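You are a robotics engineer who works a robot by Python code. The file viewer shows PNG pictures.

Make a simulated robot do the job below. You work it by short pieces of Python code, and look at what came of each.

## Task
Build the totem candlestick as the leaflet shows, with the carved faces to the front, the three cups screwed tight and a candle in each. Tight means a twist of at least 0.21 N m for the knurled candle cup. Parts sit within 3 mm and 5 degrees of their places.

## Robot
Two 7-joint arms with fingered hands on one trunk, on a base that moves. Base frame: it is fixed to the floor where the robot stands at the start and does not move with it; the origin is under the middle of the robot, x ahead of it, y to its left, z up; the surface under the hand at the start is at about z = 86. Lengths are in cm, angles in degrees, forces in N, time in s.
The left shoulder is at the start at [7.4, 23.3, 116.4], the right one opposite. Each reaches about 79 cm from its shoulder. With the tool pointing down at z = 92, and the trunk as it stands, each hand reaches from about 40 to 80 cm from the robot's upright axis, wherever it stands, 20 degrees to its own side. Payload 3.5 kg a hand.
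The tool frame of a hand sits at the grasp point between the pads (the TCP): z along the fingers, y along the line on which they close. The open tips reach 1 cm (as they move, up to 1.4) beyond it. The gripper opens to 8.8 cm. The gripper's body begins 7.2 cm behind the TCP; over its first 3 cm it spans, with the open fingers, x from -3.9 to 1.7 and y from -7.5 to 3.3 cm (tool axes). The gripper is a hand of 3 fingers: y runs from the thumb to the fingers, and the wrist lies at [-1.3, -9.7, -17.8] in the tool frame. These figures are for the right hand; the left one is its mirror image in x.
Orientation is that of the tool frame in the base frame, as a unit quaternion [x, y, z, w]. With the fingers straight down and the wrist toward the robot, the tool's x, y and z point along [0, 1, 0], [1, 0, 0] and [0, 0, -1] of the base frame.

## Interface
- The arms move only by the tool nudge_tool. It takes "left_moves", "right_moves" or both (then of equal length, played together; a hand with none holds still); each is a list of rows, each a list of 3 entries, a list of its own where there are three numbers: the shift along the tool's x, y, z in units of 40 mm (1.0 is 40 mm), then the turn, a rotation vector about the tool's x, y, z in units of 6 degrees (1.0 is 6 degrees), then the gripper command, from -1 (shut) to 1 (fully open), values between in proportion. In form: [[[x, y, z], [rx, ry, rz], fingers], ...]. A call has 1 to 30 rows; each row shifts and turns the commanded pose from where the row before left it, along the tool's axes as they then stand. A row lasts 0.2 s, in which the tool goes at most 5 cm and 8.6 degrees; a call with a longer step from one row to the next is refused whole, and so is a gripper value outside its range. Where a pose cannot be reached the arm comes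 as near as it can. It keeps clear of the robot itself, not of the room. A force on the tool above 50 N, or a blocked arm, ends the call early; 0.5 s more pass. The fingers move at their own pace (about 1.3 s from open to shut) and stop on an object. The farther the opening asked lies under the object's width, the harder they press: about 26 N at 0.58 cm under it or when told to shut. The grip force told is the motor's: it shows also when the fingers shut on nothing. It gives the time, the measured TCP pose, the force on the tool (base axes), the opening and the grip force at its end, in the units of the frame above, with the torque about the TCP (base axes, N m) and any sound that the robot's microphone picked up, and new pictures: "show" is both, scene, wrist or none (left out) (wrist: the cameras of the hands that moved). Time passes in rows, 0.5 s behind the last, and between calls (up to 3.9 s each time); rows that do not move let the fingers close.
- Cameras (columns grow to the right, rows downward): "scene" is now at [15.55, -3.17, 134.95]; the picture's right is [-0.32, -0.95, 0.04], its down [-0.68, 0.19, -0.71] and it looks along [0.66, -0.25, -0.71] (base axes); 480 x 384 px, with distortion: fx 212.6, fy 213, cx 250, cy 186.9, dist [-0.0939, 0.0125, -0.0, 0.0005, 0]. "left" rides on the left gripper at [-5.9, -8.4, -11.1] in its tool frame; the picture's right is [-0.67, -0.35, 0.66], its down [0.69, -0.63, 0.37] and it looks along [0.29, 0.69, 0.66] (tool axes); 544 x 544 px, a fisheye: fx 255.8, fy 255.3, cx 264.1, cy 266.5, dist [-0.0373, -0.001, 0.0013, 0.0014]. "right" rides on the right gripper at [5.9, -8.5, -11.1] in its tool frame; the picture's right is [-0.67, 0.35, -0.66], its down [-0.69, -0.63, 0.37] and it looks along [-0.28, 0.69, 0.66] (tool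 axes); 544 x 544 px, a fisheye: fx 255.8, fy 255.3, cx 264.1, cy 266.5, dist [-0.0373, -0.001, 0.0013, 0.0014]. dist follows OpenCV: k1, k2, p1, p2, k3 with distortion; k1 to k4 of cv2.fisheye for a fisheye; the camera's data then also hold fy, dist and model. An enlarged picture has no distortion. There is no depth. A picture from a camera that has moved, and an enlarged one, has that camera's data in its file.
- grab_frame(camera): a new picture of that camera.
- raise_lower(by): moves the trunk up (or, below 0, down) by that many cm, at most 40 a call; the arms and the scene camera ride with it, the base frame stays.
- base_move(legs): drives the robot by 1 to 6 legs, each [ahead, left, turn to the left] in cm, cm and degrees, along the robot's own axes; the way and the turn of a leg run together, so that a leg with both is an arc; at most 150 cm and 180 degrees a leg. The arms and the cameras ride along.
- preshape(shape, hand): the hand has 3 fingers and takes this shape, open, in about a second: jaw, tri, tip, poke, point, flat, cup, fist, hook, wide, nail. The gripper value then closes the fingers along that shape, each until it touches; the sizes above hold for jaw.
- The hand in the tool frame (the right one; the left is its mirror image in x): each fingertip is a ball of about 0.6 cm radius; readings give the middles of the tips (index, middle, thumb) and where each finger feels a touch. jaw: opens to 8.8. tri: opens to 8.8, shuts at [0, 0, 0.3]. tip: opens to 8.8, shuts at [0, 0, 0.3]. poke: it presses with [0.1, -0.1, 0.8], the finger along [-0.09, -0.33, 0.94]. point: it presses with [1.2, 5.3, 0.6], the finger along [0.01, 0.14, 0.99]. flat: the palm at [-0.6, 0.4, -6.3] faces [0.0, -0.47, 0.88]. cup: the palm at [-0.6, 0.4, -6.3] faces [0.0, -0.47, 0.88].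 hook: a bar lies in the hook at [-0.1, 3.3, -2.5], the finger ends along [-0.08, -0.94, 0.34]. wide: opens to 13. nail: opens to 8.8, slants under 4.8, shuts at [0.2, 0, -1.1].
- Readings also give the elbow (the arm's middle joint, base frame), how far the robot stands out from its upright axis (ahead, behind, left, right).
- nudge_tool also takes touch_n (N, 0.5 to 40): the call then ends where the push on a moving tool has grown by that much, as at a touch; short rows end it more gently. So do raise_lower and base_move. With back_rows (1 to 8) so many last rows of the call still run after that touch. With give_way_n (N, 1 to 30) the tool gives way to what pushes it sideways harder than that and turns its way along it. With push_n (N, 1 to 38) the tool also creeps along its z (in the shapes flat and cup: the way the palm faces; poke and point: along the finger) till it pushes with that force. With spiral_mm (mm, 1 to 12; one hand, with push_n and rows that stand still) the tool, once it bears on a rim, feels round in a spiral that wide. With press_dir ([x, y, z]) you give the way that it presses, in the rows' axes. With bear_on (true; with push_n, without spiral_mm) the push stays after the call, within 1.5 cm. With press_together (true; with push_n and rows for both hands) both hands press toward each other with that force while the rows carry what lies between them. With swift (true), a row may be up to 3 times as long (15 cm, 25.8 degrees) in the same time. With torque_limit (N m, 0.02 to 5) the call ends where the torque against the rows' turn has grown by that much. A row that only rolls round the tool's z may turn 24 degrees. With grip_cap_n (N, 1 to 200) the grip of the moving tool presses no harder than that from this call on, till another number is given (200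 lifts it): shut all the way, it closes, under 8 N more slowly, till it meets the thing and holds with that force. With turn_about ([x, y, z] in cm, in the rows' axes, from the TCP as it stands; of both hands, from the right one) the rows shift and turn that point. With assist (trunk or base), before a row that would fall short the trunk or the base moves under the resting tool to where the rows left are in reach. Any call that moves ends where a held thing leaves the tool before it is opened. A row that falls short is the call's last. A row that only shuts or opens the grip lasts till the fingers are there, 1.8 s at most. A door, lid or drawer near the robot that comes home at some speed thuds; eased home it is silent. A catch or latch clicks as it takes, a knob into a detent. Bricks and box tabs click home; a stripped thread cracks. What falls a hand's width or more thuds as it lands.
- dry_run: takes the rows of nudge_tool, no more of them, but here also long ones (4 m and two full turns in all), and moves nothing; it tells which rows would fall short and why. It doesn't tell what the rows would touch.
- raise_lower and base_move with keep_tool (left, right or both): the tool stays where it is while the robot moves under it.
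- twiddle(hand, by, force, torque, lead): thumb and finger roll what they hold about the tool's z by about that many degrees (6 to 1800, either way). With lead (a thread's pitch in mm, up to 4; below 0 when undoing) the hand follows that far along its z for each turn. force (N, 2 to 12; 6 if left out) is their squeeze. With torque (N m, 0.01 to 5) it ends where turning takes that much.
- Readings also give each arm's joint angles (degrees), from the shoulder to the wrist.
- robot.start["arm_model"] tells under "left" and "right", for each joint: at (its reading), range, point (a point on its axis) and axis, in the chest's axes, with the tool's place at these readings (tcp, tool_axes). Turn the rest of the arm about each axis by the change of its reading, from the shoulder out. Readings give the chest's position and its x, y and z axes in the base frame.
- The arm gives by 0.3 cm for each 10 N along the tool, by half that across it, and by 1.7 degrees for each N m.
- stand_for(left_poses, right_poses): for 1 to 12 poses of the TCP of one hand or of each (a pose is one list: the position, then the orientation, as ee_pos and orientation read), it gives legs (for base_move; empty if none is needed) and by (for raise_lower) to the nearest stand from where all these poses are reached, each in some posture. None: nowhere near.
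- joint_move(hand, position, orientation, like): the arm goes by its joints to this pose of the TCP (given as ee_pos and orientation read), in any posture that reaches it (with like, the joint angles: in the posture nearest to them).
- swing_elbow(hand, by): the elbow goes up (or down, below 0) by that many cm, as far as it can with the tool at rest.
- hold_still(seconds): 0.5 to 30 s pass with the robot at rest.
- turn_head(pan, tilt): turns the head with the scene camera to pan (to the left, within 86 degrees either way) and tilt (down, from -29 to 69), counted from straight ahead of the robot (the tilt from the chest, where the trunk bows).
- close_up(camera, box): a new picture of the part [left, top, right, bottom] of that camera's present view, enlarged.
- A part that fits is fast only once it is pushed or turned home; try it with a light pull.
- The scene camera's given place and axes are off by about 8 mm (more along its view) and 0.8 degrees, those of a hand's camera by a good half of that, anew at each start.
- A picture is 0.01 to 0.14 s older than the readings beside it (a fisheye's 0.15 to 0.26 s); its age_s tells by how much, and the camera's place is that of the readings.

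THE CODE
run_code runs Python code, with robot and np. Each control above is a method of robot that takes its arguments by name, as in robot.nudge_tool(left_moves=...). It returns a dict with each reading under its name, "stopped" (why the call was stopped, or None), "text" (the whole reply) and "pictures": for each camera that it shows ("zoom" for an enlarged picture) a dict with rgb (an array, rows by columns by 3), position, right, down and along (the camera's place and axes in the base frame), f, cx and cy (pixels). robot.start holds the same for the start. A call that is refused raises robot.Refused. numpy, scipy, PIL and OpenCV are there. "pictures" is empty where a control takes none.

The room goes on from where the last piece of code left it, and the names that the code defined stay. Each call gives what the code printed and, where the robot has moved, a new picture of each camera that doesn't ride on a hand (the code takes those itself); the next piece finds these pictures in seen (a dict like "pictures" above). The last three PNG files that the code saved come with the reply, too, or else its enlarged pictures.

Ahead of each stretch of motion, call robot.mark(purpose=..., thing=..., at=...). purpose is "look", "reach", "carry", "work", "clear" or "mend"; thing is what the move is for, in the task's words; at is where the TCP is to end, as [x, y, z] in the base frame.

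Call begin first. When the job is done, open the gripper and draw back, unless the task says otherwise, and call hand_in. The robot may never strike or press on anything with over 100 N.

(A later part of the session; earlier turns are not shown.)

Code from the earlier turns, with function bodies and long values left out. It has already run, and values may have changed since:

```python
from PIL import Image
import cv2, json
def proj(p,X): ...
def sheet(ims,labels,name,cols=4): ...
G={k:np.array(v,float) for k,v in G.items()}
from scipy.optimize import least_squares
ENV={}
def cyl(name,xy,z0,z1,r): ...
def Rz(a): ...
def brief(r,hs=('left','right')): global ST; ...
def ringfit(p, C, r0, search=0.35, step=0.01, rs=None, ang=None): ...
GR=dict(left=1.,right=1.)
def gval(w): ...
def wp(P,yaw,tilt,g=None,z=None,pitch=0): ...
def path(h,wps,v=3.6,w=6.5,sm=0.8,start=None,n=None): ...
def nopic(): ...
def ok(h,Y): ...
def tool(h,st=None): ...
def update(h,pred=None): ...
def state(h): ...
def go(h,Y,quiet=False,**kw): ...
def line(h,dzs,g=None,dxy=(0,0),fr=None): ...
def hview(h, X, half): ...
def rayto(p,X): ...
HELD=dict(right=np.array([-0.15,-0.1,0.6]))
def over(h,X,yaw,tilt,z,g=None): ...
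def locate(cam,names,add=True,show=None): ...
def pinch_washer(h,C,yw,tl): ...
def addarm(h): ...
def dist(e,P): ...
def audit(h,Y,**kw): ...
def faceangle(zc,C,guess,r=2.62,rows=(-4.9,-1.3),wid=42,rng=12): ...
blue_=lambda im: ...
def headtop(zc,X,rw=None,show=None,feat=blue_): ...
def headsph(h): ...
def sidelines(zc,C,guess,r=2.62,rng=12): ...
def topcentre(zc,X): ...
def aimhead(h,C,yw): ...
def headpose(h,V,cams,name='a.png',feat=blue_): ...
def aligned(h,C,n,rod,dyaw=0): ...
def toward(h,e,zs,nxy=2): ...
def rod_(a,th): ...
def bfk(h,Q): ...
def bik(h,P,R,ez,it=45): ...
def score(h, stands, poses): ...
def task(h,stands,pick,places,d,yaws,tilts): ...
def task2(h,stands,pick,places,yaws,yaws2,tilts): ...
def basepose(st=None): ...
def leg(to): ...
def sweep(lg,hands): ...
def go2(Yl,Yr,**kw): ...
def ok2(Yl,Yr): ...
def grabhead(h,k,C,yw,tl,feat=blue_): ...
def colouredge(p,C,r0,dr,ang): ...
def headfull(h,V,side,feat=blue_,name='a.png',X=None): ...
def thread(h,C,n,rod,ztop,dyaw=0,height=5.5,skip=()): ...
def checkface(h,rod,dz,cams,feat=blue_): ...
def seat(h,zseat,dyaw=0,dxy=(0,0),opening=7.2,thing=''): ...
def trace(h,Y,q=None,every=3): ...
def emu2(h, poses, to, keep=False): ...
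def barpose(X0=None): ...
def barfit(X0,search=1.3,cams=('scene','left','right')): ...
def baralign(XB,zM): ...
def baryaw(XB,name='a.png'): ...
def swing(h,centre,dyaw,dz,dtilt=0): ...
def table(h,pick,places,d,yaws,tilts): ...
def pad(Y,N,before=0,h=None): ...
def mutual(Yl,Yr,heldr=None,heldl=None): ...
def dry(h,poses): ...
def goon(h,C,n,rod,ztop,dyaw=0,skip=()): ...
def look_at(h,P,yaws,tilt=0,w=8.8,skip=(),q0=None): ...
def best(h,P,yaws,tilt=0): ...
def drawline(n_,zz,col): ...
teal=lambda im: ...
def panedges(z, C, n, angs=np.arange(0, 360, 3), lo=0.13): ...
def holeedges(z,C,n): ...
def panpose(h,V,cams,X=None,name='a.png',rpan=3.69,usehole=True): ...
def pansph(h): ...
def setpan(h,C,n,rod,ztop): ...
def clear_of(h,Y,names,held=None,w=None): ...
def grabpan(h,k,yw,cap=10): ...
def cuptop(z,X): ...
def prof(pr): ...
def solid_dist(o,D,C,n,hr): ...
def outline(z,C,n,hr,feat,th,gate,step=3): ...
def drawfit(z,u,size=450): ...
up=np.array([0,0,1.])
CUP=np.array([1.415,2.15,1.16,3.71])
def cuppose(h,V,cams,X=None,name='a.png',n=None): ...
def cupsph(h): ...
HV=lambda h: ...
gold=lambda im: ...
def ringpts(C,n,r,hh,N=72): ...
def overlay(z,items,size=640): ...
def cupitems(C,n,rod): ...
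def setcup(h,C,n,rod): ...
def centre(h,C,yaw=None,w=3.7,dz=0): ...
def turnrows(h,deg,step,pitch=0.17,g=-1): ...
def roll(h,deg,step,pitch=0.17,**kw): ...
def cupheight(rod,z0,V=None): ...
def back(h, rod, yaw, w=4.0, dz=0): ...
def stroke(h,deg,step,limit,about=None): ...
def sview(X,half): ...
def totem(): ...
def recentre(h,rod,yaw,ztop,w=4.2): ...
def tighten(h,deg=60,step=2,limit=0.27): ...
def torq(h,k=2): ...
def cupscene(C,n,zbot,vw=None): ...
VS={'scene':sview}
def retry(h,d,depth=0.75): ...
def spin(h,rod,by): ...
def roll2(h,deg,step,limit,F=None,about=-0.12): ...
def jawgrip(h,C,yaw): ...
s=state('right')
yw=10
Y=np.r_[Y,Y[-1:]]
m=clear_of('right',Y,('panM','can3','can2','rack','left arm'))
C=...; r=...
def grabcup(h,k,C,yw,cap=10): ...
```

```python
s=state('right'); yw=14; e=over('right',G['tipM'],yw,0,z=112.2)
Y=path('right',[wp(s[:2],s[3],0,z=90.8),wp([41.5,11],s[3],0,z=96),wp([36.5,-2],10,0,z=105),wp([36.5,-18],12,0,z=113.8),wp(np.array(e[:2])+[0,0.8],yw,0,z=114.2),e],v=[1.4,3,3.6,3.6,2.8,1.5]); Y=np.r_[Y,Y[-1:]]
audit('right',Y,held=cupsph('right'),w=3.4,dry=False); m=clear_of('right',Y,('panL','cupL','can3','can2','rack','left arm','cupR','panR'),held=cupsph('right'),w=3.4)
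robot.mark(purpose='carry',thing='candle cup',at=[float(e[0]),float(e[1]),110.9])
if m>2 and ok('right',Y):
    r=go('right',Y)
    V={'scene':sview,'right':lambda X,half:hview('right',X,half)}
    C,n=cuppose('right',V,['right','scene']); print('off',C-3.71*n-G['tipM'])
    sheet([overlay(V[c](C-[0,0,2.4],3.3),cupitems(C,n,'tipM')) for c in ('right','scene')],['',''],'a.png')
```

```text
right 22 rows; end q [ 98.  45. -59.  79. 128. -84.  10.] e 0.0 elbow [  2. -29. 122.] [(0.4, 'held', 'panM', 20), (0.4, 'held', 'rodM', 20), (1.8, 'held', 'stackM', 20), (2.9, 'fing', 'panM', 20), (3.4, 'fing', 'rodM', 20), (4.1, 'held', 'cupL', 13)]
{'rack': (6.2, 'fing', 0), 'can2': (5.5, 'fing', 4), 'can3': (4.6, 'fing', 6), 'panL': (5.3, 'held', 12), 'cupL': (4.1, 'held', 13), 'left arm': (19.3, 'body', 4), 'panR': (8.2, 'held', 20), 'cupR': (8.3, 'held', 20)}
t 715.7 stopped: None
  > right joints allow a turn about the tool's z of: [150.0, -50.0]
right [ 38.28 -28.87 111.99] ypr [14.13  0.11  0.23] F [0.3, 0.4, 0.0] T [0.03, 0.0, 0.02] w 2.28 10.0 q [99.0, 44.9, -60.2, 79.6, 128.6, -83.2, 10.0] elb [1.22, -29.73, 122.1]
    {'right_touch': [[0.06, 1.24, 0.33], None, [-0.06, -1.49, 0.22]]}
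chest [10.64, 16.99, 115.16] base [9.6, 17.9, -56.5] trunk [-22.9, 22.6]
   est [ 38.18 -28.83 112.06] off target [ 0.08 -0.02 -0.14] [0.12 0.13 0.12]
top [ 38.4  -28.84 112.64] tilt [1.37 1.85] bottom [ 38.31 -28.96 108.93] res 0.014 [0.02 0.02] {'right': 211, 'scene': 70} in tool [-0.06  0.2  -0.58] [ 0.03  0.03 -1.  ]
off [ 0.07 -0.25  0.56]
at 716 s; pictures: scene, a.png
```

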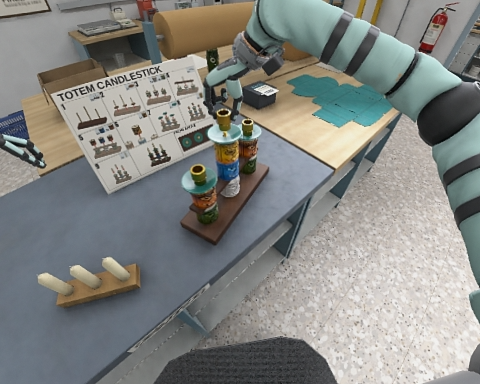

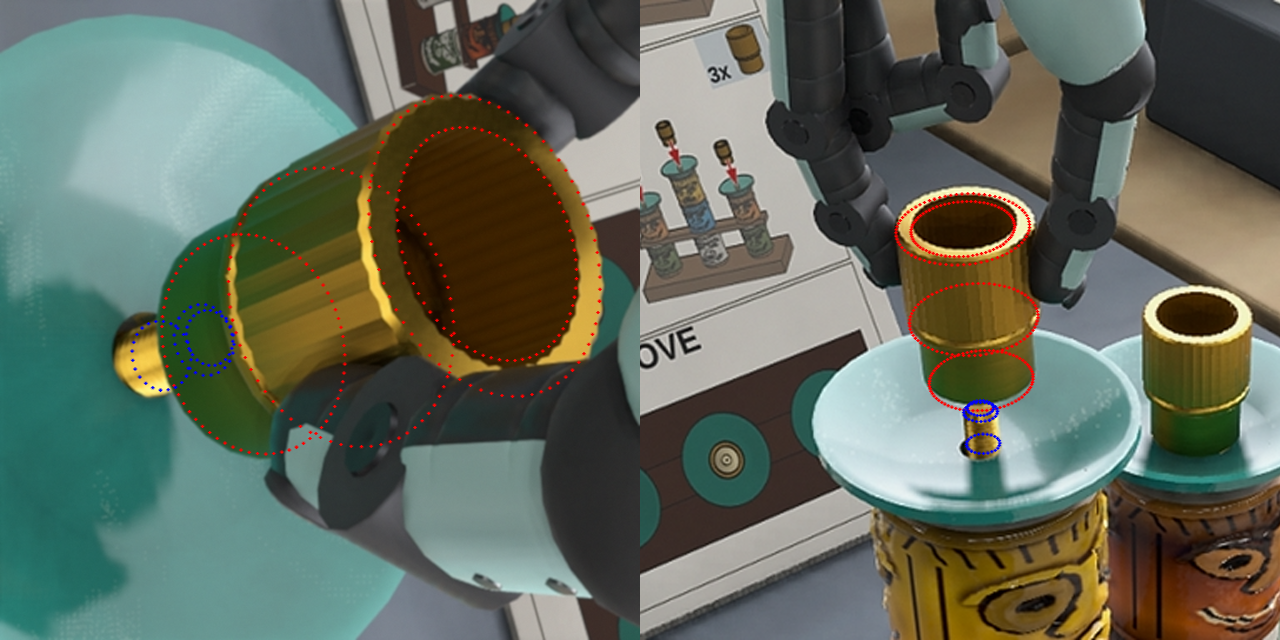

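```python
def panflat(z,X):
    C=np.array(X,float)
    for it in range(3):
        E=panedges(z,C,up)
        def f(x):
            o=z['position']; d=E-o; rad=lambda hh:np.linalg.norm((o+d*((C[2]+hh-o[2])/d[:,2])[:,None])[:,:2]-x[:2],axis=1)
            return np.minimum(rad(0.57),rad(0.92))-x[2]
        s=least_squares(f,np.r_[C[:2],3.69],loss='cauchy',f_scale=0.015); C[:2]=s.x[:2]
    return C,s.x[2],len(E),np.median(np.abs(s.fun))
X=np.r_[G['tipM'][:2],107.33]
ps=panflat(sview(X+[0,0,.6],4.8),X); print('pan scene',ps)
ph=panflat(hview('right',X+[0,0,.6],4.8),X); print('pan hand',ph)
Cp2,_=panpose('right',HV('right'),['right'],X=X,usehole=False,name='c.png')
XL=np.r_[G['tipL'][:2],105.54]; zl=hview('right',XL,2.2); cl=ringfit(zl,XL,1.087,0.5); print('cupL by hand',cl,cl[0]-XL)
d=ps[0]-Cp2; print('shift by pan',d)
o,dl=rayto(zl,cl[0]); e_=(XL-o-d); print('left cup residual after the shift',e_-dl*(e_@dl))
def hv2(X,half,d=d):
    z=hview('right',np.array(X)-d,half); z['position']=z['position']+d; return z
V={'scene':sview,'right':hv2}
C,n=cuppose('right',V,['right','scene'],X=C); print('off',C-3.71*n-G['tipM'])
sheet([overlay(V[c](C-[0,0,2.4],3.3),cupitems(C,n,'tipM')) for c in ('right','scene')],['',''],'a.png')
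```

```text
pan scene (array([ 38.22, -28.52, 107.33]), np.float64(3.557779866955791), 27, np.float64(0.008462128673510705))
pan hand (array([ 38.17, -28.62, 107.33]), np.float64(3.664191963599372), 77, np.float64(0.005082812109273416))
hole [ 38.24 -28.64 107.23] tilt [ 0.  -0.1] res 0.0049 {'right': (77, np.float64(0.464))} in tool [0.16 0.11 4.83] [ 0. -0. -1.]
cupL by hand (array([ 38.93, -18.77, 105.54]), np.float64(1.083347625619243), np.float64(5.14728013068343)) [-0.1  -0.02  0.  ]
shift by pan [-0.01  0.12  0.1 ]
left cup residual after the shift [ 0.06 -0.13 -0.01]
top [ 38.3  -28.7  112.82] tilt [1.02 1.89] bottom [ 38.24 -28.82 109.11] res 0.0128 [0.01 0.01] {'right': 214, 'scene': 83} in tool [ 0.11  0.15 -0.76] [ 0.03  0.02 -1.  ]
off [ 0.   -0.1   0.74]
at 716 s; pictures: c.png, a.png
```

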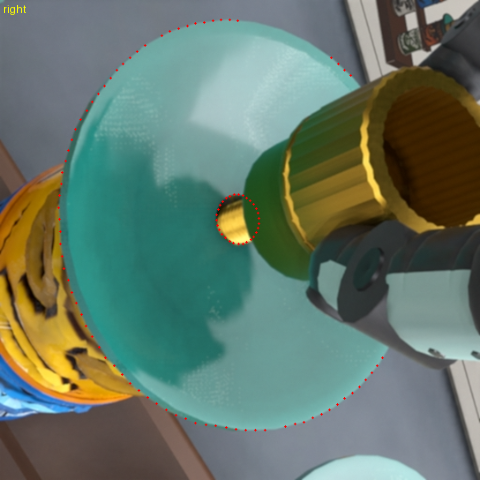

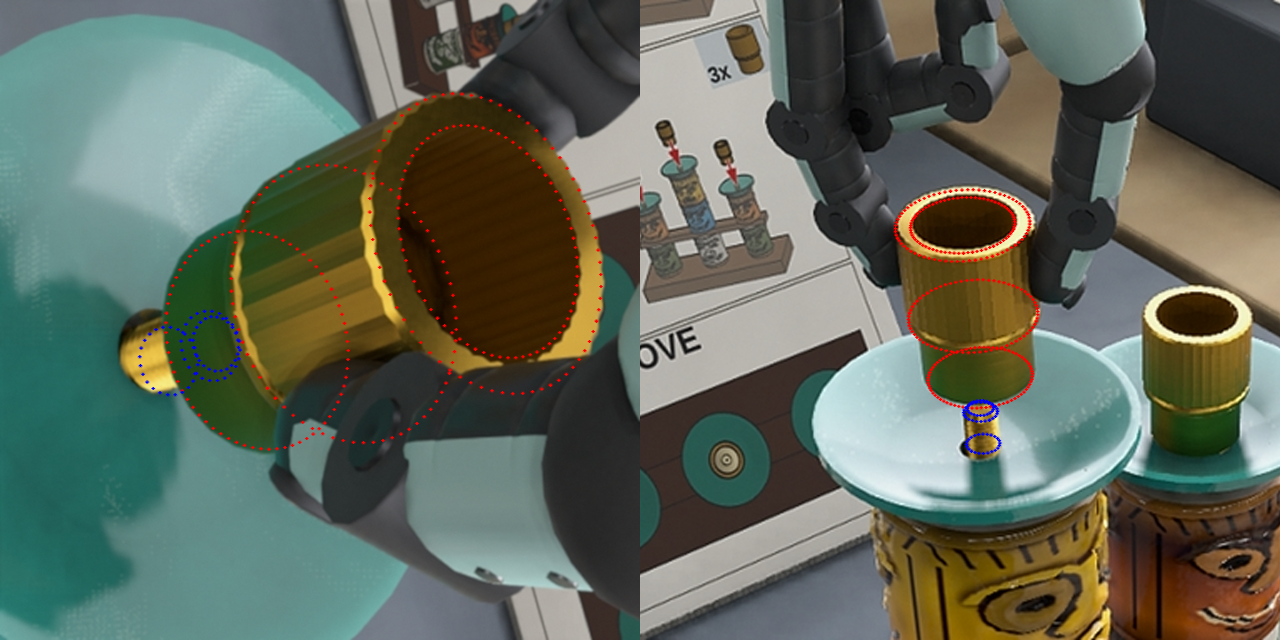

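```python
zs={'right':hview('right',C-[0,0,1.8],3.0),'scene':sview(C-[0,0,1.8],3.0)}; hr=prof(CUP)
Cc=C.copy(); nc=n.copy(); d=np.array([0.05,0.03,0.05]); panoff=np.array([0.06,0.06])
for gate in (0.2,0.1,0.07):
    Eh=outline(zs['right'],Cc-d,nc,hr,gold,0.12,gate)[0]; Es=outline(zs['scene'],Cc,nc,hr,gold,0.12,gate)[0]
    C2,r2,sc=ringfit(zs['right'],Cc-d,1.087,0.2); a=np.radians(np.arange(0,360,15)); ring=C2+r2*np.c_[np.cos(a),np.sin(a),0*a]
    C3,r3,sc3=ringfit(zs['scene'],Cc,1.087,0.2); ring3=C3+r3*np.c_[np.cos(a),np.sin(a),0*a]
    def f(x):
        n=np.array([x[3],x[4],1.]); n/=np.linalg.norm(n); dd=x[5:8]; oh=zs['right']['position']; os_=zs['scene']['position']
        def rr(o,pts,c): v=pts-o; return np.linalg.norm(o+v*(((c-o)@n)/(v@n))[:,None]-c,axis=1)-1.087
        e_=XL-o-dd; e_=e_-dl*(e_@dl)
        return np.r_[solid_dist(oh,Eh,x[:3]-dd,n,hr)-x[8],solid_dist(os_,Es,x[:3],n,hr)-x[9],rr(oh,ring,x[:3]-dd),rr(os_,ring3,x[:3]),e_*1.0,(Cp2[:2]+dd[:2]-G['tipM'][:2]-panoff)*0.7,dd*0.25,x[8:]]
    s=least_squares(f,np.r_[Cc,nc[:2],d,0,0],loss='soft_l1',f_scale=0.02); Cc=s.x[:3]; d=s.x[5:8]; nc=np.r_[s.x[3:5],1]; nc/=np.linalg.norm(nc)
P,R=tool('right'); print(Cc,np.degrees(s.x[3:5]),'cam shift',d,s.x[8:],'off',Cc-3.71*nc-G['tipM'],'in tool',R.T@(Cc-d-P))
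def hv2(X,half,d=d):
    z=hview('right',np.array(X)-d,half); z['position']=z['position']+d; return z
V={'scene':sview,'right':hv2}
sheet([overlay(V[c](Cc-[0,0,2.4],3.3),cupitems(Cc,nc,'tipM')+[(ringpts(G['tipM'],up,0.38,1.14,24),(255,0,255))]) for c in ('right','scene')],['',''],'a.png')
```

```text
[ 38.33 -28.8  112.82] [0.75 1.89] cam shift [ 0.09 -0.    0.04] [-0.    0.01] off [ 0.05 -0.21  0.74] in tool [ 0.02  0.07 -0.72]
at 716 s; pictures: a.png
```

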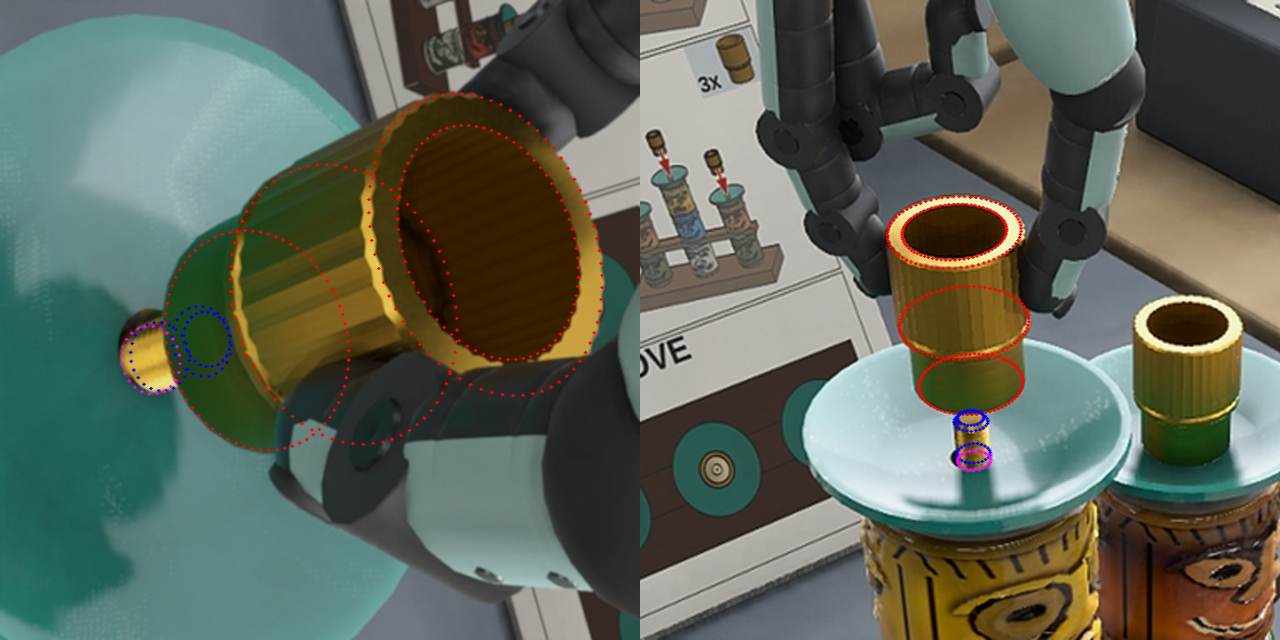

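```python
def jointfit(C,n,rod,Xref,zpan,panoff):
    X=np.r_[G[rod][:2],zpan]; Cp2,_=panpose('right',HV('right'),['right'],X=X,usehole=False,name='a.png')
    zl=hview('right',Xref,2.2); cl=ringfit(zl,Xref,1.087,0.5); o,dl=rayto(zl,cl[0])
    zs={'right':hview('right',C-[0,0,1.8],3.0),'scene':sview(C-[0,0,1.8],3.0)}; Cc=C.copy(); nc=n.copy(); d=np.r_[G[rod][:2]+panoff,zpan]-Cp2; a=np.radians(np.arange(0,360,15))
    for gate in (0.3,0.18,0.1,0.07):
        Eh=outline(zs['right'],Cc-d,nc,hr,gold,0.12,gate)[0]; Es=outline(zs['scene'],Cc,nc,hr,gold,0.12,gate)[0]
        C2,r2,sc=ringfit(zs['right'],Cc-d,1.087,0.25); ring=C2+r2*np.c_[np.cos(a),np.sin(a),0*a]
        C3,r3,sc3=ringfit(zs['scene'],Cc,1.087,0.3); ring3=C3+r3*np.c_[np.cos(a),np.sin(a),0*a]
        def f(x):
            n=np.array([x[3],x[4],1.]); n/=np.linalg.norm(n); dd=x[5:8]; oh=zs['right']['position']; os_=zs['scene']['position']
            def rr(o,pts,c): v=pts-o; return np.linalg.norm(o+v*(((c-o)@n)/(v@n))[:,None]-c,axis=1)-1.087
            e_=Xref-o-dd; e_=e_-dl*(e_@dl)
            return np.r_[solid_dist(oh,Eh,x[:3]-dd,n,hr)-x[8],solid_dist(os_,Es,x[:3],n,hr)-x[9],rr(oh,ring,x[:3]-dd),rr(os_,ring3,x[:3]),e_*1.0,(Cp2+dd-np.r_[G[rod][:2]+panoff,zpan])*1.5,dd*0.2,x[8:]]
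        s=least_squares(f,np.r_[Cc,nc[:2],d,0,0],loss='soft_l1',f_scale=0.02); Cc=s.x[:3]; d=s.x[5:8]; nc=np.r_[s.x[3:5],1]; nc/=np.linalg.norm(nc)
    P,R=tool('right'); print(Cc,np.degrees(s.x[3:5]),'cam shift',d,s.x[8:],'off',Cc-3.71*nc-G[rod],'in tool',R.T@(Cc-d-P))
    for z in [zs['right']]: z['position']=z['position']+d
    sheet([overlay(zs[c],cupitems(Cc,nc,rod)) for c in ('right','scene')],['',''],'a.png'); return Cc,nc
PANOFF=Cp2[:2]+d[:2]-G['tipM'][:2]; ZPAN=Cp2[2]+d[2]; print(PANOFF,ZPAN)
e=aligned('right',Cc,nc,G['tipM']); print(e)
Y=toward('right',e,e[2]-np.array([0.15,0.3,0.45,0.45,0.45]),nxy=2)
if ok('right',Y):
    r=go('right',Y)
    Cc,nc=jointfit(np.r_[G['tipM'][:2],Cc[2]-0.45],up,'tipM',XL,ZPAN,PANOFF)
```

```text
[0.09 0.07] 107.26843762601312
[ 38.1  -28.72 112.06  14.14   1.78  -1.06  -1.  ]
t 716.7 stopped: None
  > right joints allow a turn about the tool's z of: [150.0, -50.0]
right [ 38.24 -28.82 111.69] ypr [14.14  1.76 -0.95] F [0.3, -0.3, -0.7] T [0.01, -0.01, 0.01] w 2.28 9.8 q [97.8, 45.0, -59.5, 79.5, 129.3, -82.4, 9.5] elb [1.51, -29.77, 121.33]
    {'right_mean force': [0.33, -0.61, -0.97], 'right_touch': [[-0.05, 1.27, 0.3], None, [-0.07, -1.49, 0.23]]}
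chest [10.64, 16.98, 115.16] base [9.6, 17.9, -56.5] trunk [-22.9, 22.6]
   est [ 38.2  -28.77 111.64] off target [ 0.1  -0.05  0.04] [-0.01 -0.01  0.08]
hole [ 38.23 -28.63 107.22] tilt [ 0.07 -0.11] res 0.0053 {'right': (77, np.float64(0.453))} in tool [-0.   -0.01  4.43] [ 0.03  0.02 -1.  ]
[ 38.34 -28.73 112.47] [0.33 1.15] cam shift [0.15 0.01 0.04] [0.   0.01] off [ 0.08 -0.09  0.39] in tool [ 0.06  0.01 -0.78]
at 717 s; pictures: scene, a.png
```

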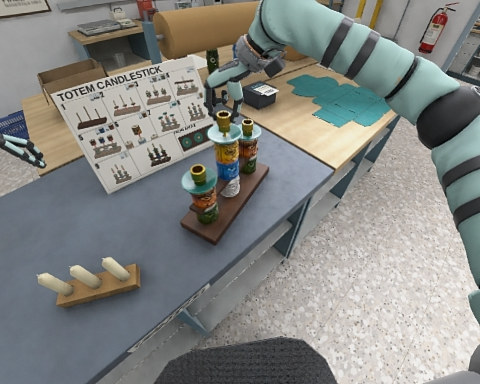

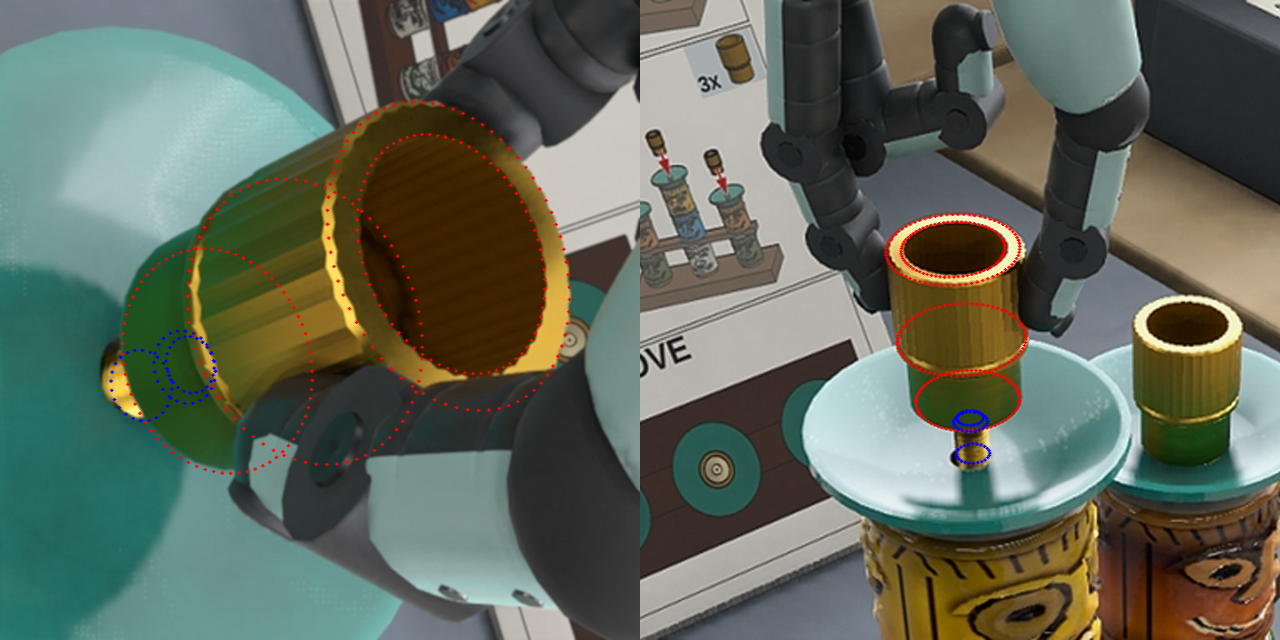

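```python
s=state('right'); e=s.copy(); e[:2]+=[-0.07,0.08]; z0=s[2]
Y=toward('right',e,s[2]-np.array([0.05,0.15,0.25,0.35,0.45,0.58,0.72,0.86,1.0,1.15]),nxy=1)
if ok('right',Y):
    r=go('right',Y,touch_n=4); print('sank',z0-tool('right')[0][2])
    zt=cupheight('tipM',111.6,VS)
nopic()
```

```text
t 718.9 stopped: stopped in row 9 (right hand): the force on the tool changed by as much as was asked; the commanded pose now lies on the row's line, as far along as the tool got
  > right joints allow a turn about the tool's z of: [150.0, -50.0]
  > stopped in row 9 (right hand): the force on the tool changed by as much as was asked; the commanded pose now lies on the row's line, as far along as the tool got
right [ 38.32 -28.53 111.33] ypr [14.14  1.85 -0.88] F [-1.3, -0.9, 0.5] T [0.0, 0.03, -0.01] w 2.25 10.3 q [97.3, 45.1, -59.6, 80.4, 128.6, -81.9, 9.8] elb [1.33, -29.83, 121.32]
    {'right_touch': [[-0.02, 1.32, 0.33], None, [-0.17, -1.48, 0.34]]}
chest [10.61, 16.99, 115.16] base [9.6, 17.9, -56.5] trunk [-22.9, 22.6]
   est [ 38.28 -28.52 111.31] off target [0.15 0.17 0.81] [0.01 0.05 0.11]
sank 0.33745760880754005
cup top z, side error, r, score [(np.float64(111.971), 0.114, np.float64(1.112), np.float64(6.3)), (np.float64(111.976), 0.105, np.float64(1.427), np.float64(4.7))]
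at 719 s; pictures: scene, none.png
```

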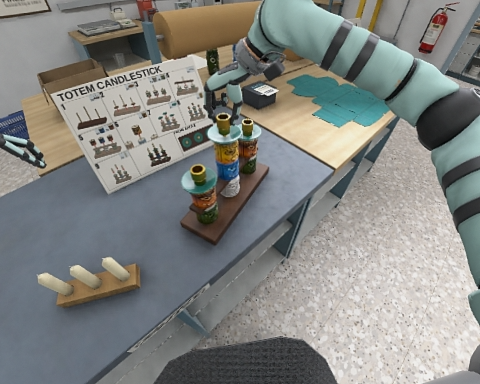

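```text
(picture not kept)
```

```python
Cc,nc=jointfit(np.r_[G['tipM'][:2]+[0.08,0.08],112.06],up,'tipM',XL,ZPAN,PANOFF)
Cs=cupscene(Cc,nc,108.37); print('scene off',Cs-3.71*nc-G['tipM'])
```

```text
hole [ 38.35 -28.61 107.34] tilt [0.05 0.02] res 0.0054 {'right': (78, np.float64(0.419))} in tool [-0.23 -0.01  3.96] [ 0.03  0.02 -1.  ]
[ 38.26 -28.49 112.08] [0.14 0.54] cam shift [-0.02 -0.04 -0.04] [-0.01 -0.  ] off [ 0.02  0.19 -0.  ] in tool [ 0.1   0.03 -0.81]
scene outline [ 38.2  -28.33 112.08] 0.004330369755386589 83 ring (array([ 38.24, -28.51, 112.08]), np.float64(1.089523926704556), np.float64(6.291672889984614)) bottom [ 38.19 -28.36 108.37]
scene off [-0.05  0.35  0.  ]
at 719 s; pictures: a.png
```

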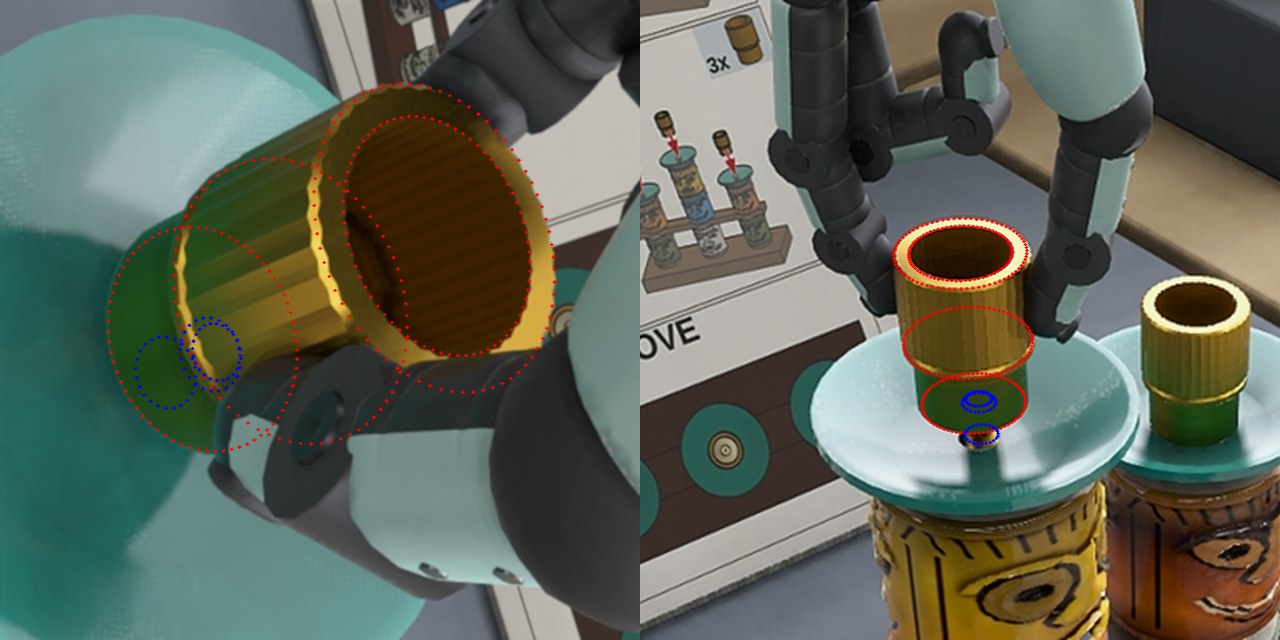

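```python
robot.mark(purpose='mend',thing='candle cup',at=[38.27,-28.72,110.8])
s=state('right'); z0=s[2]
Y=np.array([s+np.r_[np.array([-0.02,-0.18])*min(1,(i+1)/6),0,0,0,0,0] for i in range(11)])
if ok('right',Y):
    r=go('right',Y,push_n=2); print('sank',z0-tool('right')[0][2])
    zt=cupheight('tipM',111.7,VS)
nopic()
```

```text
t 721.4 stopped: None
  > right joints allow a turn about the tool's z of: [150.0, -50.0]
right [ 38.29 -28.98 111.18] ypr [14.14  1.76 -0.95] F [0.2, -0.5, -1.7] T [-0.02, 0.01, -0.01] w 2.25 9.9 q [97.2, 45.1, -59.5, 80.0, 128.7, -82.0, 9.3] elb [1.27, -29.93, 120.82]
    {'right_mean force': [0.28, 0.62, 0.6], 'right_touch': [[-0.07, 1.29, 0.28], None, [-0.11, -1.54, 0.4]]}
chest [10.62, 16.99, 115.16] base [9.6, 17.9, -56.5] trunk [-22.9, 22.6]
   est [ 38.24 -28.87 111.18] off target [-0.02 -0.17 -0.12] [ 0.03 -0.08 -0.1 ]
sank 0.12372608742489888
cup top z, side error, r, score [(np.float64(111.995), 0.023, np.float64(1.092), np.float64(6.0)), (np.float64(111.995), 0.024, np.float64(1.397), np.float64(4.4))]
at 721 s; pictures: scene, none.png
```

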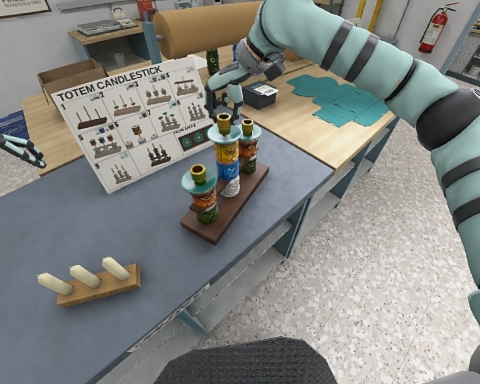

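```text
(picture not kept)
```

```python
s=state('right'); z0=s[2]; e=s.copy(); e[1]+=0.03
Y=toward('right',e,s[2]-np.array([0.12,0.25,0.38,0.5,0.62,0.75]),nxy=1)
if ok('right',Y):
    r=go('right',Y,touch_n=4); print('sank',z0-tool('right')[0][2])
    zt=cupheight('tipM',111.5,VS)
nopic()
```

```text
t 722.7 stopped: None
  > right joints allow a turn about the tool's z of: [150.0, -60.0]
right [ 38.05 -28.8  110.65] ypr [14.07  1.76 -0.95] F [-0.6, -0.9, 2.6] T [0.0, 0.06, 0.01] w 2.25 10.5 q [96.6, 45.0, -59.5, 80.4, 128.0, -81.4, 9.2] elb [1.15, -30.02, 120.8]
    {'right_touch': [[0.04, 1.33, 0.27], None, [-0.14, -1.46, 0.33]]}
chest [10.63, 17.0, 115.11] base [9.6, 17.9, -56.5] trunk [-22.9, 22.6]
   est [ 38.16 -28.8  110.55] off target [-0.08  0.05  0.12] [-0.07 -0.    0.04]
sank 0.6292221162980809
cup top z, side error, r, score [(np.float64(111.51), 0.007, np.float64(1.091), np.float64(6.3)), (np.float64(111.514), 0.01, np.float64(1.399), np.float64(4.6))]
at 723 s; pictures: scene, none.png
```

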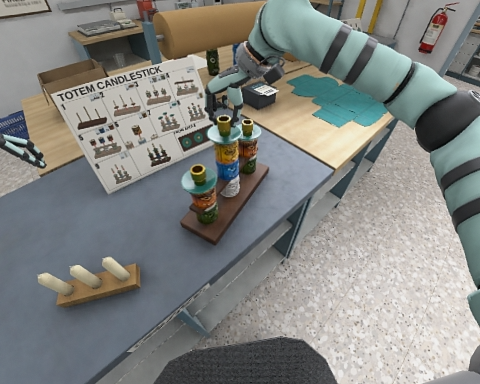

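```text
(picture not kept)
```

```python
robot.mark(purpose='work',thing='candle cup',at=[38.3,-28.7,110.3])
s=state('right'); o=s.copy(); o[6]=gval(3.7); e=np.array(wp(G['tipM'][:2]+(Rz(s[3])@np.array([0.05,0,0]))[:2],s[3],0,gval(3.7),z=zt-0.8))
Y=np.array([o,e,e])
if ok('right',Y):
    r=go('right',Y); C,n=cuppose('right',HV('right'),['right'],X=np.r_[G['tipM'][:2],zt]); P,R=tool('right'); c=R.T@(C-P)
    if np.hypot(c[0],c[1]+0.1)<0.3: r=spin('right','tipM',1070)
nopic()
```

```text
t 724.5 stopped: None
  > right joints allow a turn about the tool's z of: [150.0, -60.0]
right [ 38.38 -28.68 110.7 ] ypr [14.06  0.05 -0.25] F [-0.3, -0.5, -0.2] T [-0.02, -0.02, 0.0] w 3.62 0.0 q [97.3, 44.8, -60.1, 81.0, 126.6, -81.4, 9.9] elb [1.43, -29.7, 120.95]
chest [10.67, 17.0, 115.1] base [9.6, 17.9, -56.5] trunk [-22.9, 22.6]
   est [ 38.33 -28.67 110.7 ] off target [ 0.05  0.04 -0.01] [ 0.02  0.07 -0.13]
top [ 37.17 -28.21 112.49] tilt [-7.11  5.17] bottom [ 37.63 -28.54 108.82] res 0.015 [0.06] {'right': 75} in tool [ 0.73 -1.01 -1.79] [ 0.12 -0.1  -0.99]
at 725 s; pictures: scene, a.png, none.png
```

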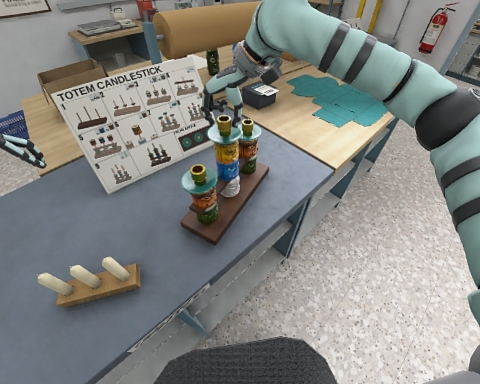

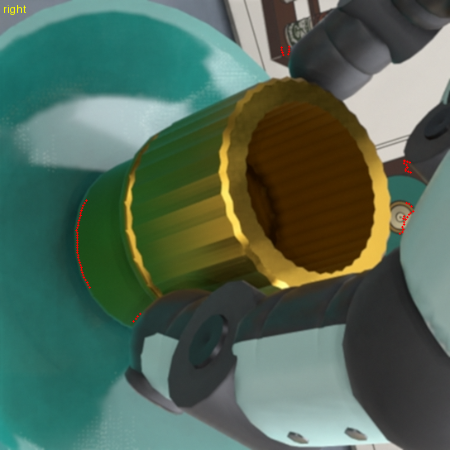

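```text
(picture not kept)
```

```python
X=np.r_[G['tipM'][:2],zt]; zt2=cupheight('tipM',111.5,VS)
z=hview('right',X-[0,0,1.8],3.0); Cc=X.copy()
for gate in (0.25,0.12):
    D,u=outline(z,Cc,up,hr,gold,0.12,gate); s_=least_squares(lambda x:solid_dist(z['position'],D,np.r_[x,zt],up,hr),Cc[:2],loss='cauchy',f_scale=0.02); Cc[:2]=s_.x
P,R=tool('right'); c=R.T@(Cc-P); print(Cc,c,len(D))
sheet([overlay(z,cupitems(Cc,up,'tipM'),500)],[''],'a.png')
if np.hypot(c[0],c[1]+0.1)<0.3: r=spin('right','tipM',1070)
```

```text
cup top z, side error, r, score [(np.float64(111.515), 0.01, np.float64(1.092), np.float64(6.3)), (np.float64(111.52), 0.004, np.float64(1.4), np.float64(4.4))]
[ 38.1  -28.7  111.51] [ 0.02 -0.23 -0.81] 247
t 784.2 stopped: None
  > fingers rolled: 1069.0
  > strokes: 29
right [ 38.38 -28.64 110.44] ypr [14.06  0.05 -0.25] F [0.6, 0.5, 0.1] T [-0.01, -0.02, 0.02] w 3.15 0.0 q [96.9, 44.8, -60.1, 81.2, 126.1, -81.1, 9.8] elb [1.45, -29.48, 120.68]
    {'right_mean force': [-0.79, -0.08, 0.19]}
chest [10.67, 16.98, 115.1] base [9.6, 17.9, -56.5] trunk [-22.9, 22.6]
cup top z, side error, r, score [(np.float64(111.041), 0.003, np.float64(1.084), np.float64(6.4)), (np.float64(111.045), 0.013, np.float64(1.392), np.float64(4.7))]
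at 784 s; pictures: scene, a.png
```

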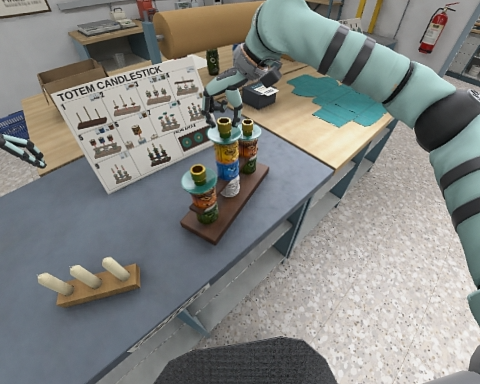

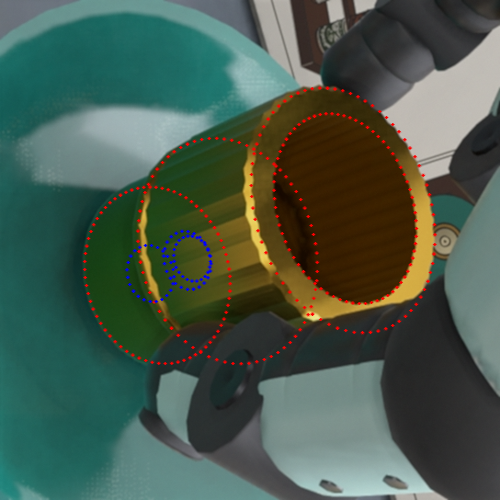

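```python
r=robot.twiddle(hand='right',by=540,force=8,torque=0.1,lead=1.25); brief(r,['right']); update('right'); GR['right']=gval(3.2)
zt=cupheight('tipM',111.0,VS); nopic()
```

```text
t 793.1 stopped: the twist at the wrist rose to the torque asked for
  > fingers rolled: 98.0
  > strokes: 3
  > stopped: the twist at the wrist rose to the torque asked for
right [ 38.38 -28.66 110.39] ypr [14.06  0.05 -0.25] F [-0.8, -0.4, 0.4] T [0.01, 0.01, -0.02] w 3.37 0.0 q [96.8, 44.8, -60.1, 81.3, 126.1, -81.0, 9.8] elb [1.45, -29.48, 120.68]
    {'right_mean force': [-0.75, -0.45, 0.18]}
chest [10.52, 17.18, 115.18] base [9.6, 17.9, -56.5] trunk [-22.9, 22.6]
cup top z, side error, r, score [(np.float64(111.018), 0.003, np.float64(1.092), np.float64(6.3)), (np.float64(111.022), 0.006, np.float64(1.399), np.float64(4.4))]
at 793 s; pictures: scene, none.png
```

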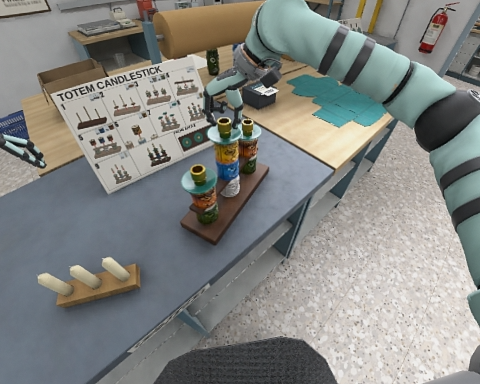

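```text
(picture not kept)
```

```python
s=state('right'); Y=path('right',[wp(s[:2],s[3],0,gval(4.4),z=s[2]+0.8),wp(s[:2],s[3],0,gval(5),z=113.3)],v=1.4,sm=0.5)
if ok('right',Y):
    r=go('right',Y)
    r=robot.preshape(shape='jaw',hand='right'); GR['right']=1; brief(r,['right']); update('right')
    cyl('cupM',G['tipM'],107.3,111.1,1.42)
    X=np.r_[G['tipM'][:2],111.02]; C,n=cuppose('right',HV('right'),['right'],X=X)
    if n[2]>0.999 and np.linalg.norm(C-X)<0.35:
        C=np.array([C[0],C[1],C[2]]); r=jawgrip('right',C,14)
```

```text
t 794.3 stopped: None
  > right joints allow a turn about the tool's z of: [140.0, -50.0]
right [ 38.36 -28.62 113.26] ypr [14.13  0.04  0.32] F [1.0, 0.0, -0.1] T [-0.01, 0.03, 0.01] w 4.83 0.0 q [100.3, 44.6, -59.8, 78.8, 129.7, -84.9, 11.0] elb [1.77, -29.53, 122.69]
chest [10.52, 17.21, 115.18] base [9.6, 17.9, -56.5] trunk [-22.9, 22.6]
   est [ 38.33 -28.63 113.27] off target [ 0.    0.05 -0.03] [-0.01  0.04  0.22]
t 795.2 stopped: None
right [ 38.35 -28.62 113.26] ypr [14.06  0.04  0.32] F [-0.4, -0.1, 0.1] T [0.0, -0.03, 0.03] w 8.0 0.0 q [100.3, 44.6, -59.8, 78.8, 129.6, -84.8, 11.0] elb [1.77, -29.53, 122.69]
chest [10.5, 17.21, 115.18] base [9.6, 17.9, -56.5] trunk [-22.9, 22.6]
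top [ 38.19 -28.69 111.06] tilt [-0.32  0.02] bottom [ 38.21 -28.69 107.35] res 0.0104 [-0.] {'right': 235} in tool [-0.06 -0.14  2.2 ] [ 0.   -0.01 -1.  ]
t 797.1 stopped: None
  > right joints allow a turn about the tool's z of: [150.0, -60.0]
right [ 38.4  -28.49 110.17] ypr [14.13 -0.36 -0.28] F [-0.4, 0.0, -0.1] T [-0.02, -0.02, -0.01] w 4.02 0.1 q [96.5, 45.0, -59.9, 82.3, 125.2, -80.8, 10.3] elb [0.97, -29.76, 120.9]
chest [10.5, 17.21, 115.18] base [9.6, 17.9, -56.5] trunk [-22.9, 22.6]
   est [ 38.35 -28.52 110.22] off target [ 0.06  0.01 -0.04] [ 0.07 -0.21 -0.17]
t 799.5 stopped: None
  > right joints allow a turn about the tool's z of: [150.0, -60.0]
right [ 38.36 -28.5  110.13] ypr [14.13 -0.36 -0.28] F [-0.6, 2.0, -0.3] T [0.04, -0.01, 0.05] w 1.73 24.7 q [96.4, 45.0, -59.9, 82.3, 125.2, -80.7, 10.3] elb [0.97, -29.76, 120.9]
    {'right_mean force': [0.14, 0.6, 0.05], 'right_touch': [[0.31, 0.97, 0.35], [-0.77, 1.12, 0.28], [-0.04, -1.64, 0.22]]}
chest [10.73, 17.02, 115.15] base [9.6, 17.9, -56.5] trunk [-22.9, 22.6]
   est [ 38.34 -28.5  110.17] off target [-0.01  0.03 -0.04] [ 0.05 -0.06 -0.05]
[[0.39, 1.32, 0.43], [-0.95, 1.37, 0.27], [-0.07, -2.09, 0.17]]
at 799 s; pictures: scene, a.png
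```

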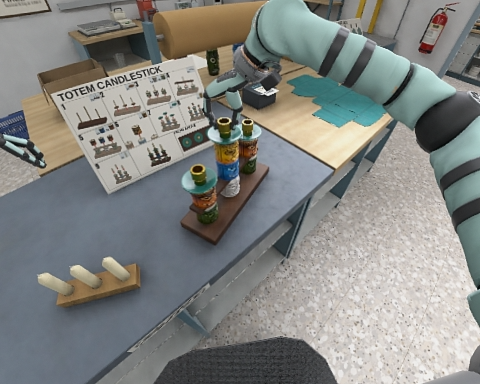

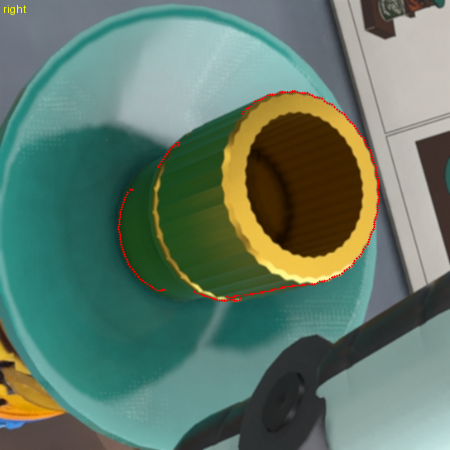

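```python
r=roll2('right',24,2,0.28,about=-0.2); print(r['right_fingertips'])
torq('right',2); nopic()
```

```text
t 803.0 stopped: None
  > right joints allow a turn about the tool's z of: [120.0, -80.0]
right [ 38.3  -28.55 110.22] ypr [-9.66 -0.06 -0.25] F [0.0, 1.0, -0.1] T [0.03, -0.07, 0.18] w 1.6 25.9 q [101.4, 48.6, -67.6, 91.6, 109.8, -74.9, 42.0] elb [0.11, -29.5, 123.31]
    {'right_touch': [[0.47, 1.01, 0.33], [-0.83, 1.17, 0.29], [0.01, -1.67, 0.13]]}
chest [10.72, 16.99, 115.16] base [9.6, 17.89, -56.5] trunk [-22.9, 22.6]
   turned 23.8
['clock: 803.0', "right joints allow a turn about the tool's z of: [120.0, -80.0]"]
[[0.55, 1.17, 0.29], [-0.96, 1.38, 0.33], [-0.14, -2.06, 0.19]]
torque [0.19, 0.23]
at 804 s; pictures: scene, none.png
```

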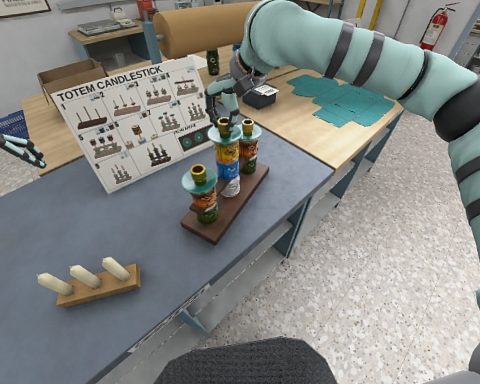

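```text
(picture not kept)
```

```python
r=roll2('right',16,2,0.11,about=-0.2); print(r['right_fingertips'])
torq('right',3); nopic()
```

```text
t 806.1 stopped: None
  > right joints allow a turn about the tool's z of: [110.0, -100.0]
right [ 38.29 -28.55 110.25] ypr [-25.42  -0.24  -0.39] F [2.5, 3.0, -1.9] T [0.04, -0.01, 0.24] w 1.57 26.2 q [106.0, 48.9, -73.2, 95.4, 102.9, -77.4, 65.1] elb [0.33, -29.0, 125.12]
    {'right_touch': [[0.49, 1.0, 0.3], [-0.76, 1.12, 0.32], [-0.06, -1.59, 0.18]]}
chest [10.68, 17.08, 114.96] base [9.6, 17.9, -56.5] trunk [-22.9, 22.6]
   turned 15.7
['clock: 806.1', "right joints allow a turn about the tool's z of: [110.0, -100.0]"]
[[0.74, 1.15, 0.29], [-0.96, 1.38, 0.27], [-0.05, -1.95, 0.23]]
torque [0.24, 0.23, -0.01]
at 808 s; pictures: scene, none.png
```

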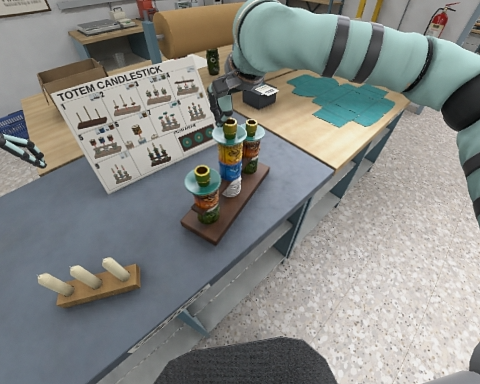

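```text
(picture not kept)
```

```python
r=robot.hold_still(seconds=0.5); brief(r,['right']); update('right'); print(r['right_fingertips']); print([l for l in r['text'].split('\n') if not l.startswith(('left_','right_','chest','head','stands','robot','trunk'))])
z=sview(np.r_[G['tipM'][:2],98],21); im=cv2.resize(z['rgb'],None,fx=2.2,fy=2.2)
for k in ('c1','c2','c3','c4'): cv2.circle(im,tuple(np.round(proj(z,G[k][None])[0]*2.2+0.5).astype(int)),2,(255,0,0),-1)
for k,zt in (('tipL',105.54),('tipM',111.02),('tipR',105.54)): cv2.circle(im,tuple(np.round(proj(z,np.r_[G[k][:2],zt][None])[0]*2.2+0.5).astype(int)),2,(0,0,255),-1)
Image.fromarray(im).save('a.png')
X=np.r_[G['tipM'][:2],111.02]
Image.fromarray(np.hstack([cv2.resize(hview('right',X-[0,0,1],5)['rgb'],(600,600)),cv2.resize(sview(X,5)['rgb'],(750,600))])).save('b.png')
```

```text
t 808.3 stopped: None
right [ 38.33 -28.81 110.41] ypr [-25.99  -0.24  -0.39] F [5.5, -2.2, 1.9] T [0.01, 0.01, 0.04] w 0.24 26.5 q [106.4, 49.0, -73.2, 95.3, 103.0, -77.8, 65.5] elb [0.32, -29.15, 125.12]
    {'right_mean force': [6.61, -0.89, 1.19], 'right_touch': [None, [-0.76, -0.18, 0.03], None]}
chest [10.87, 17.0, 115.23] base [9.61, 17.89, -56.5] trunk [-22.9, 22.6]
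[[0.43, -0.07, 0.15], [-0.65, 0.27, 0.08], [1.12, 0.17, -0.31]]
['clock: 808.3']
at 808 s; pictures: scene, a.png, b.png
```

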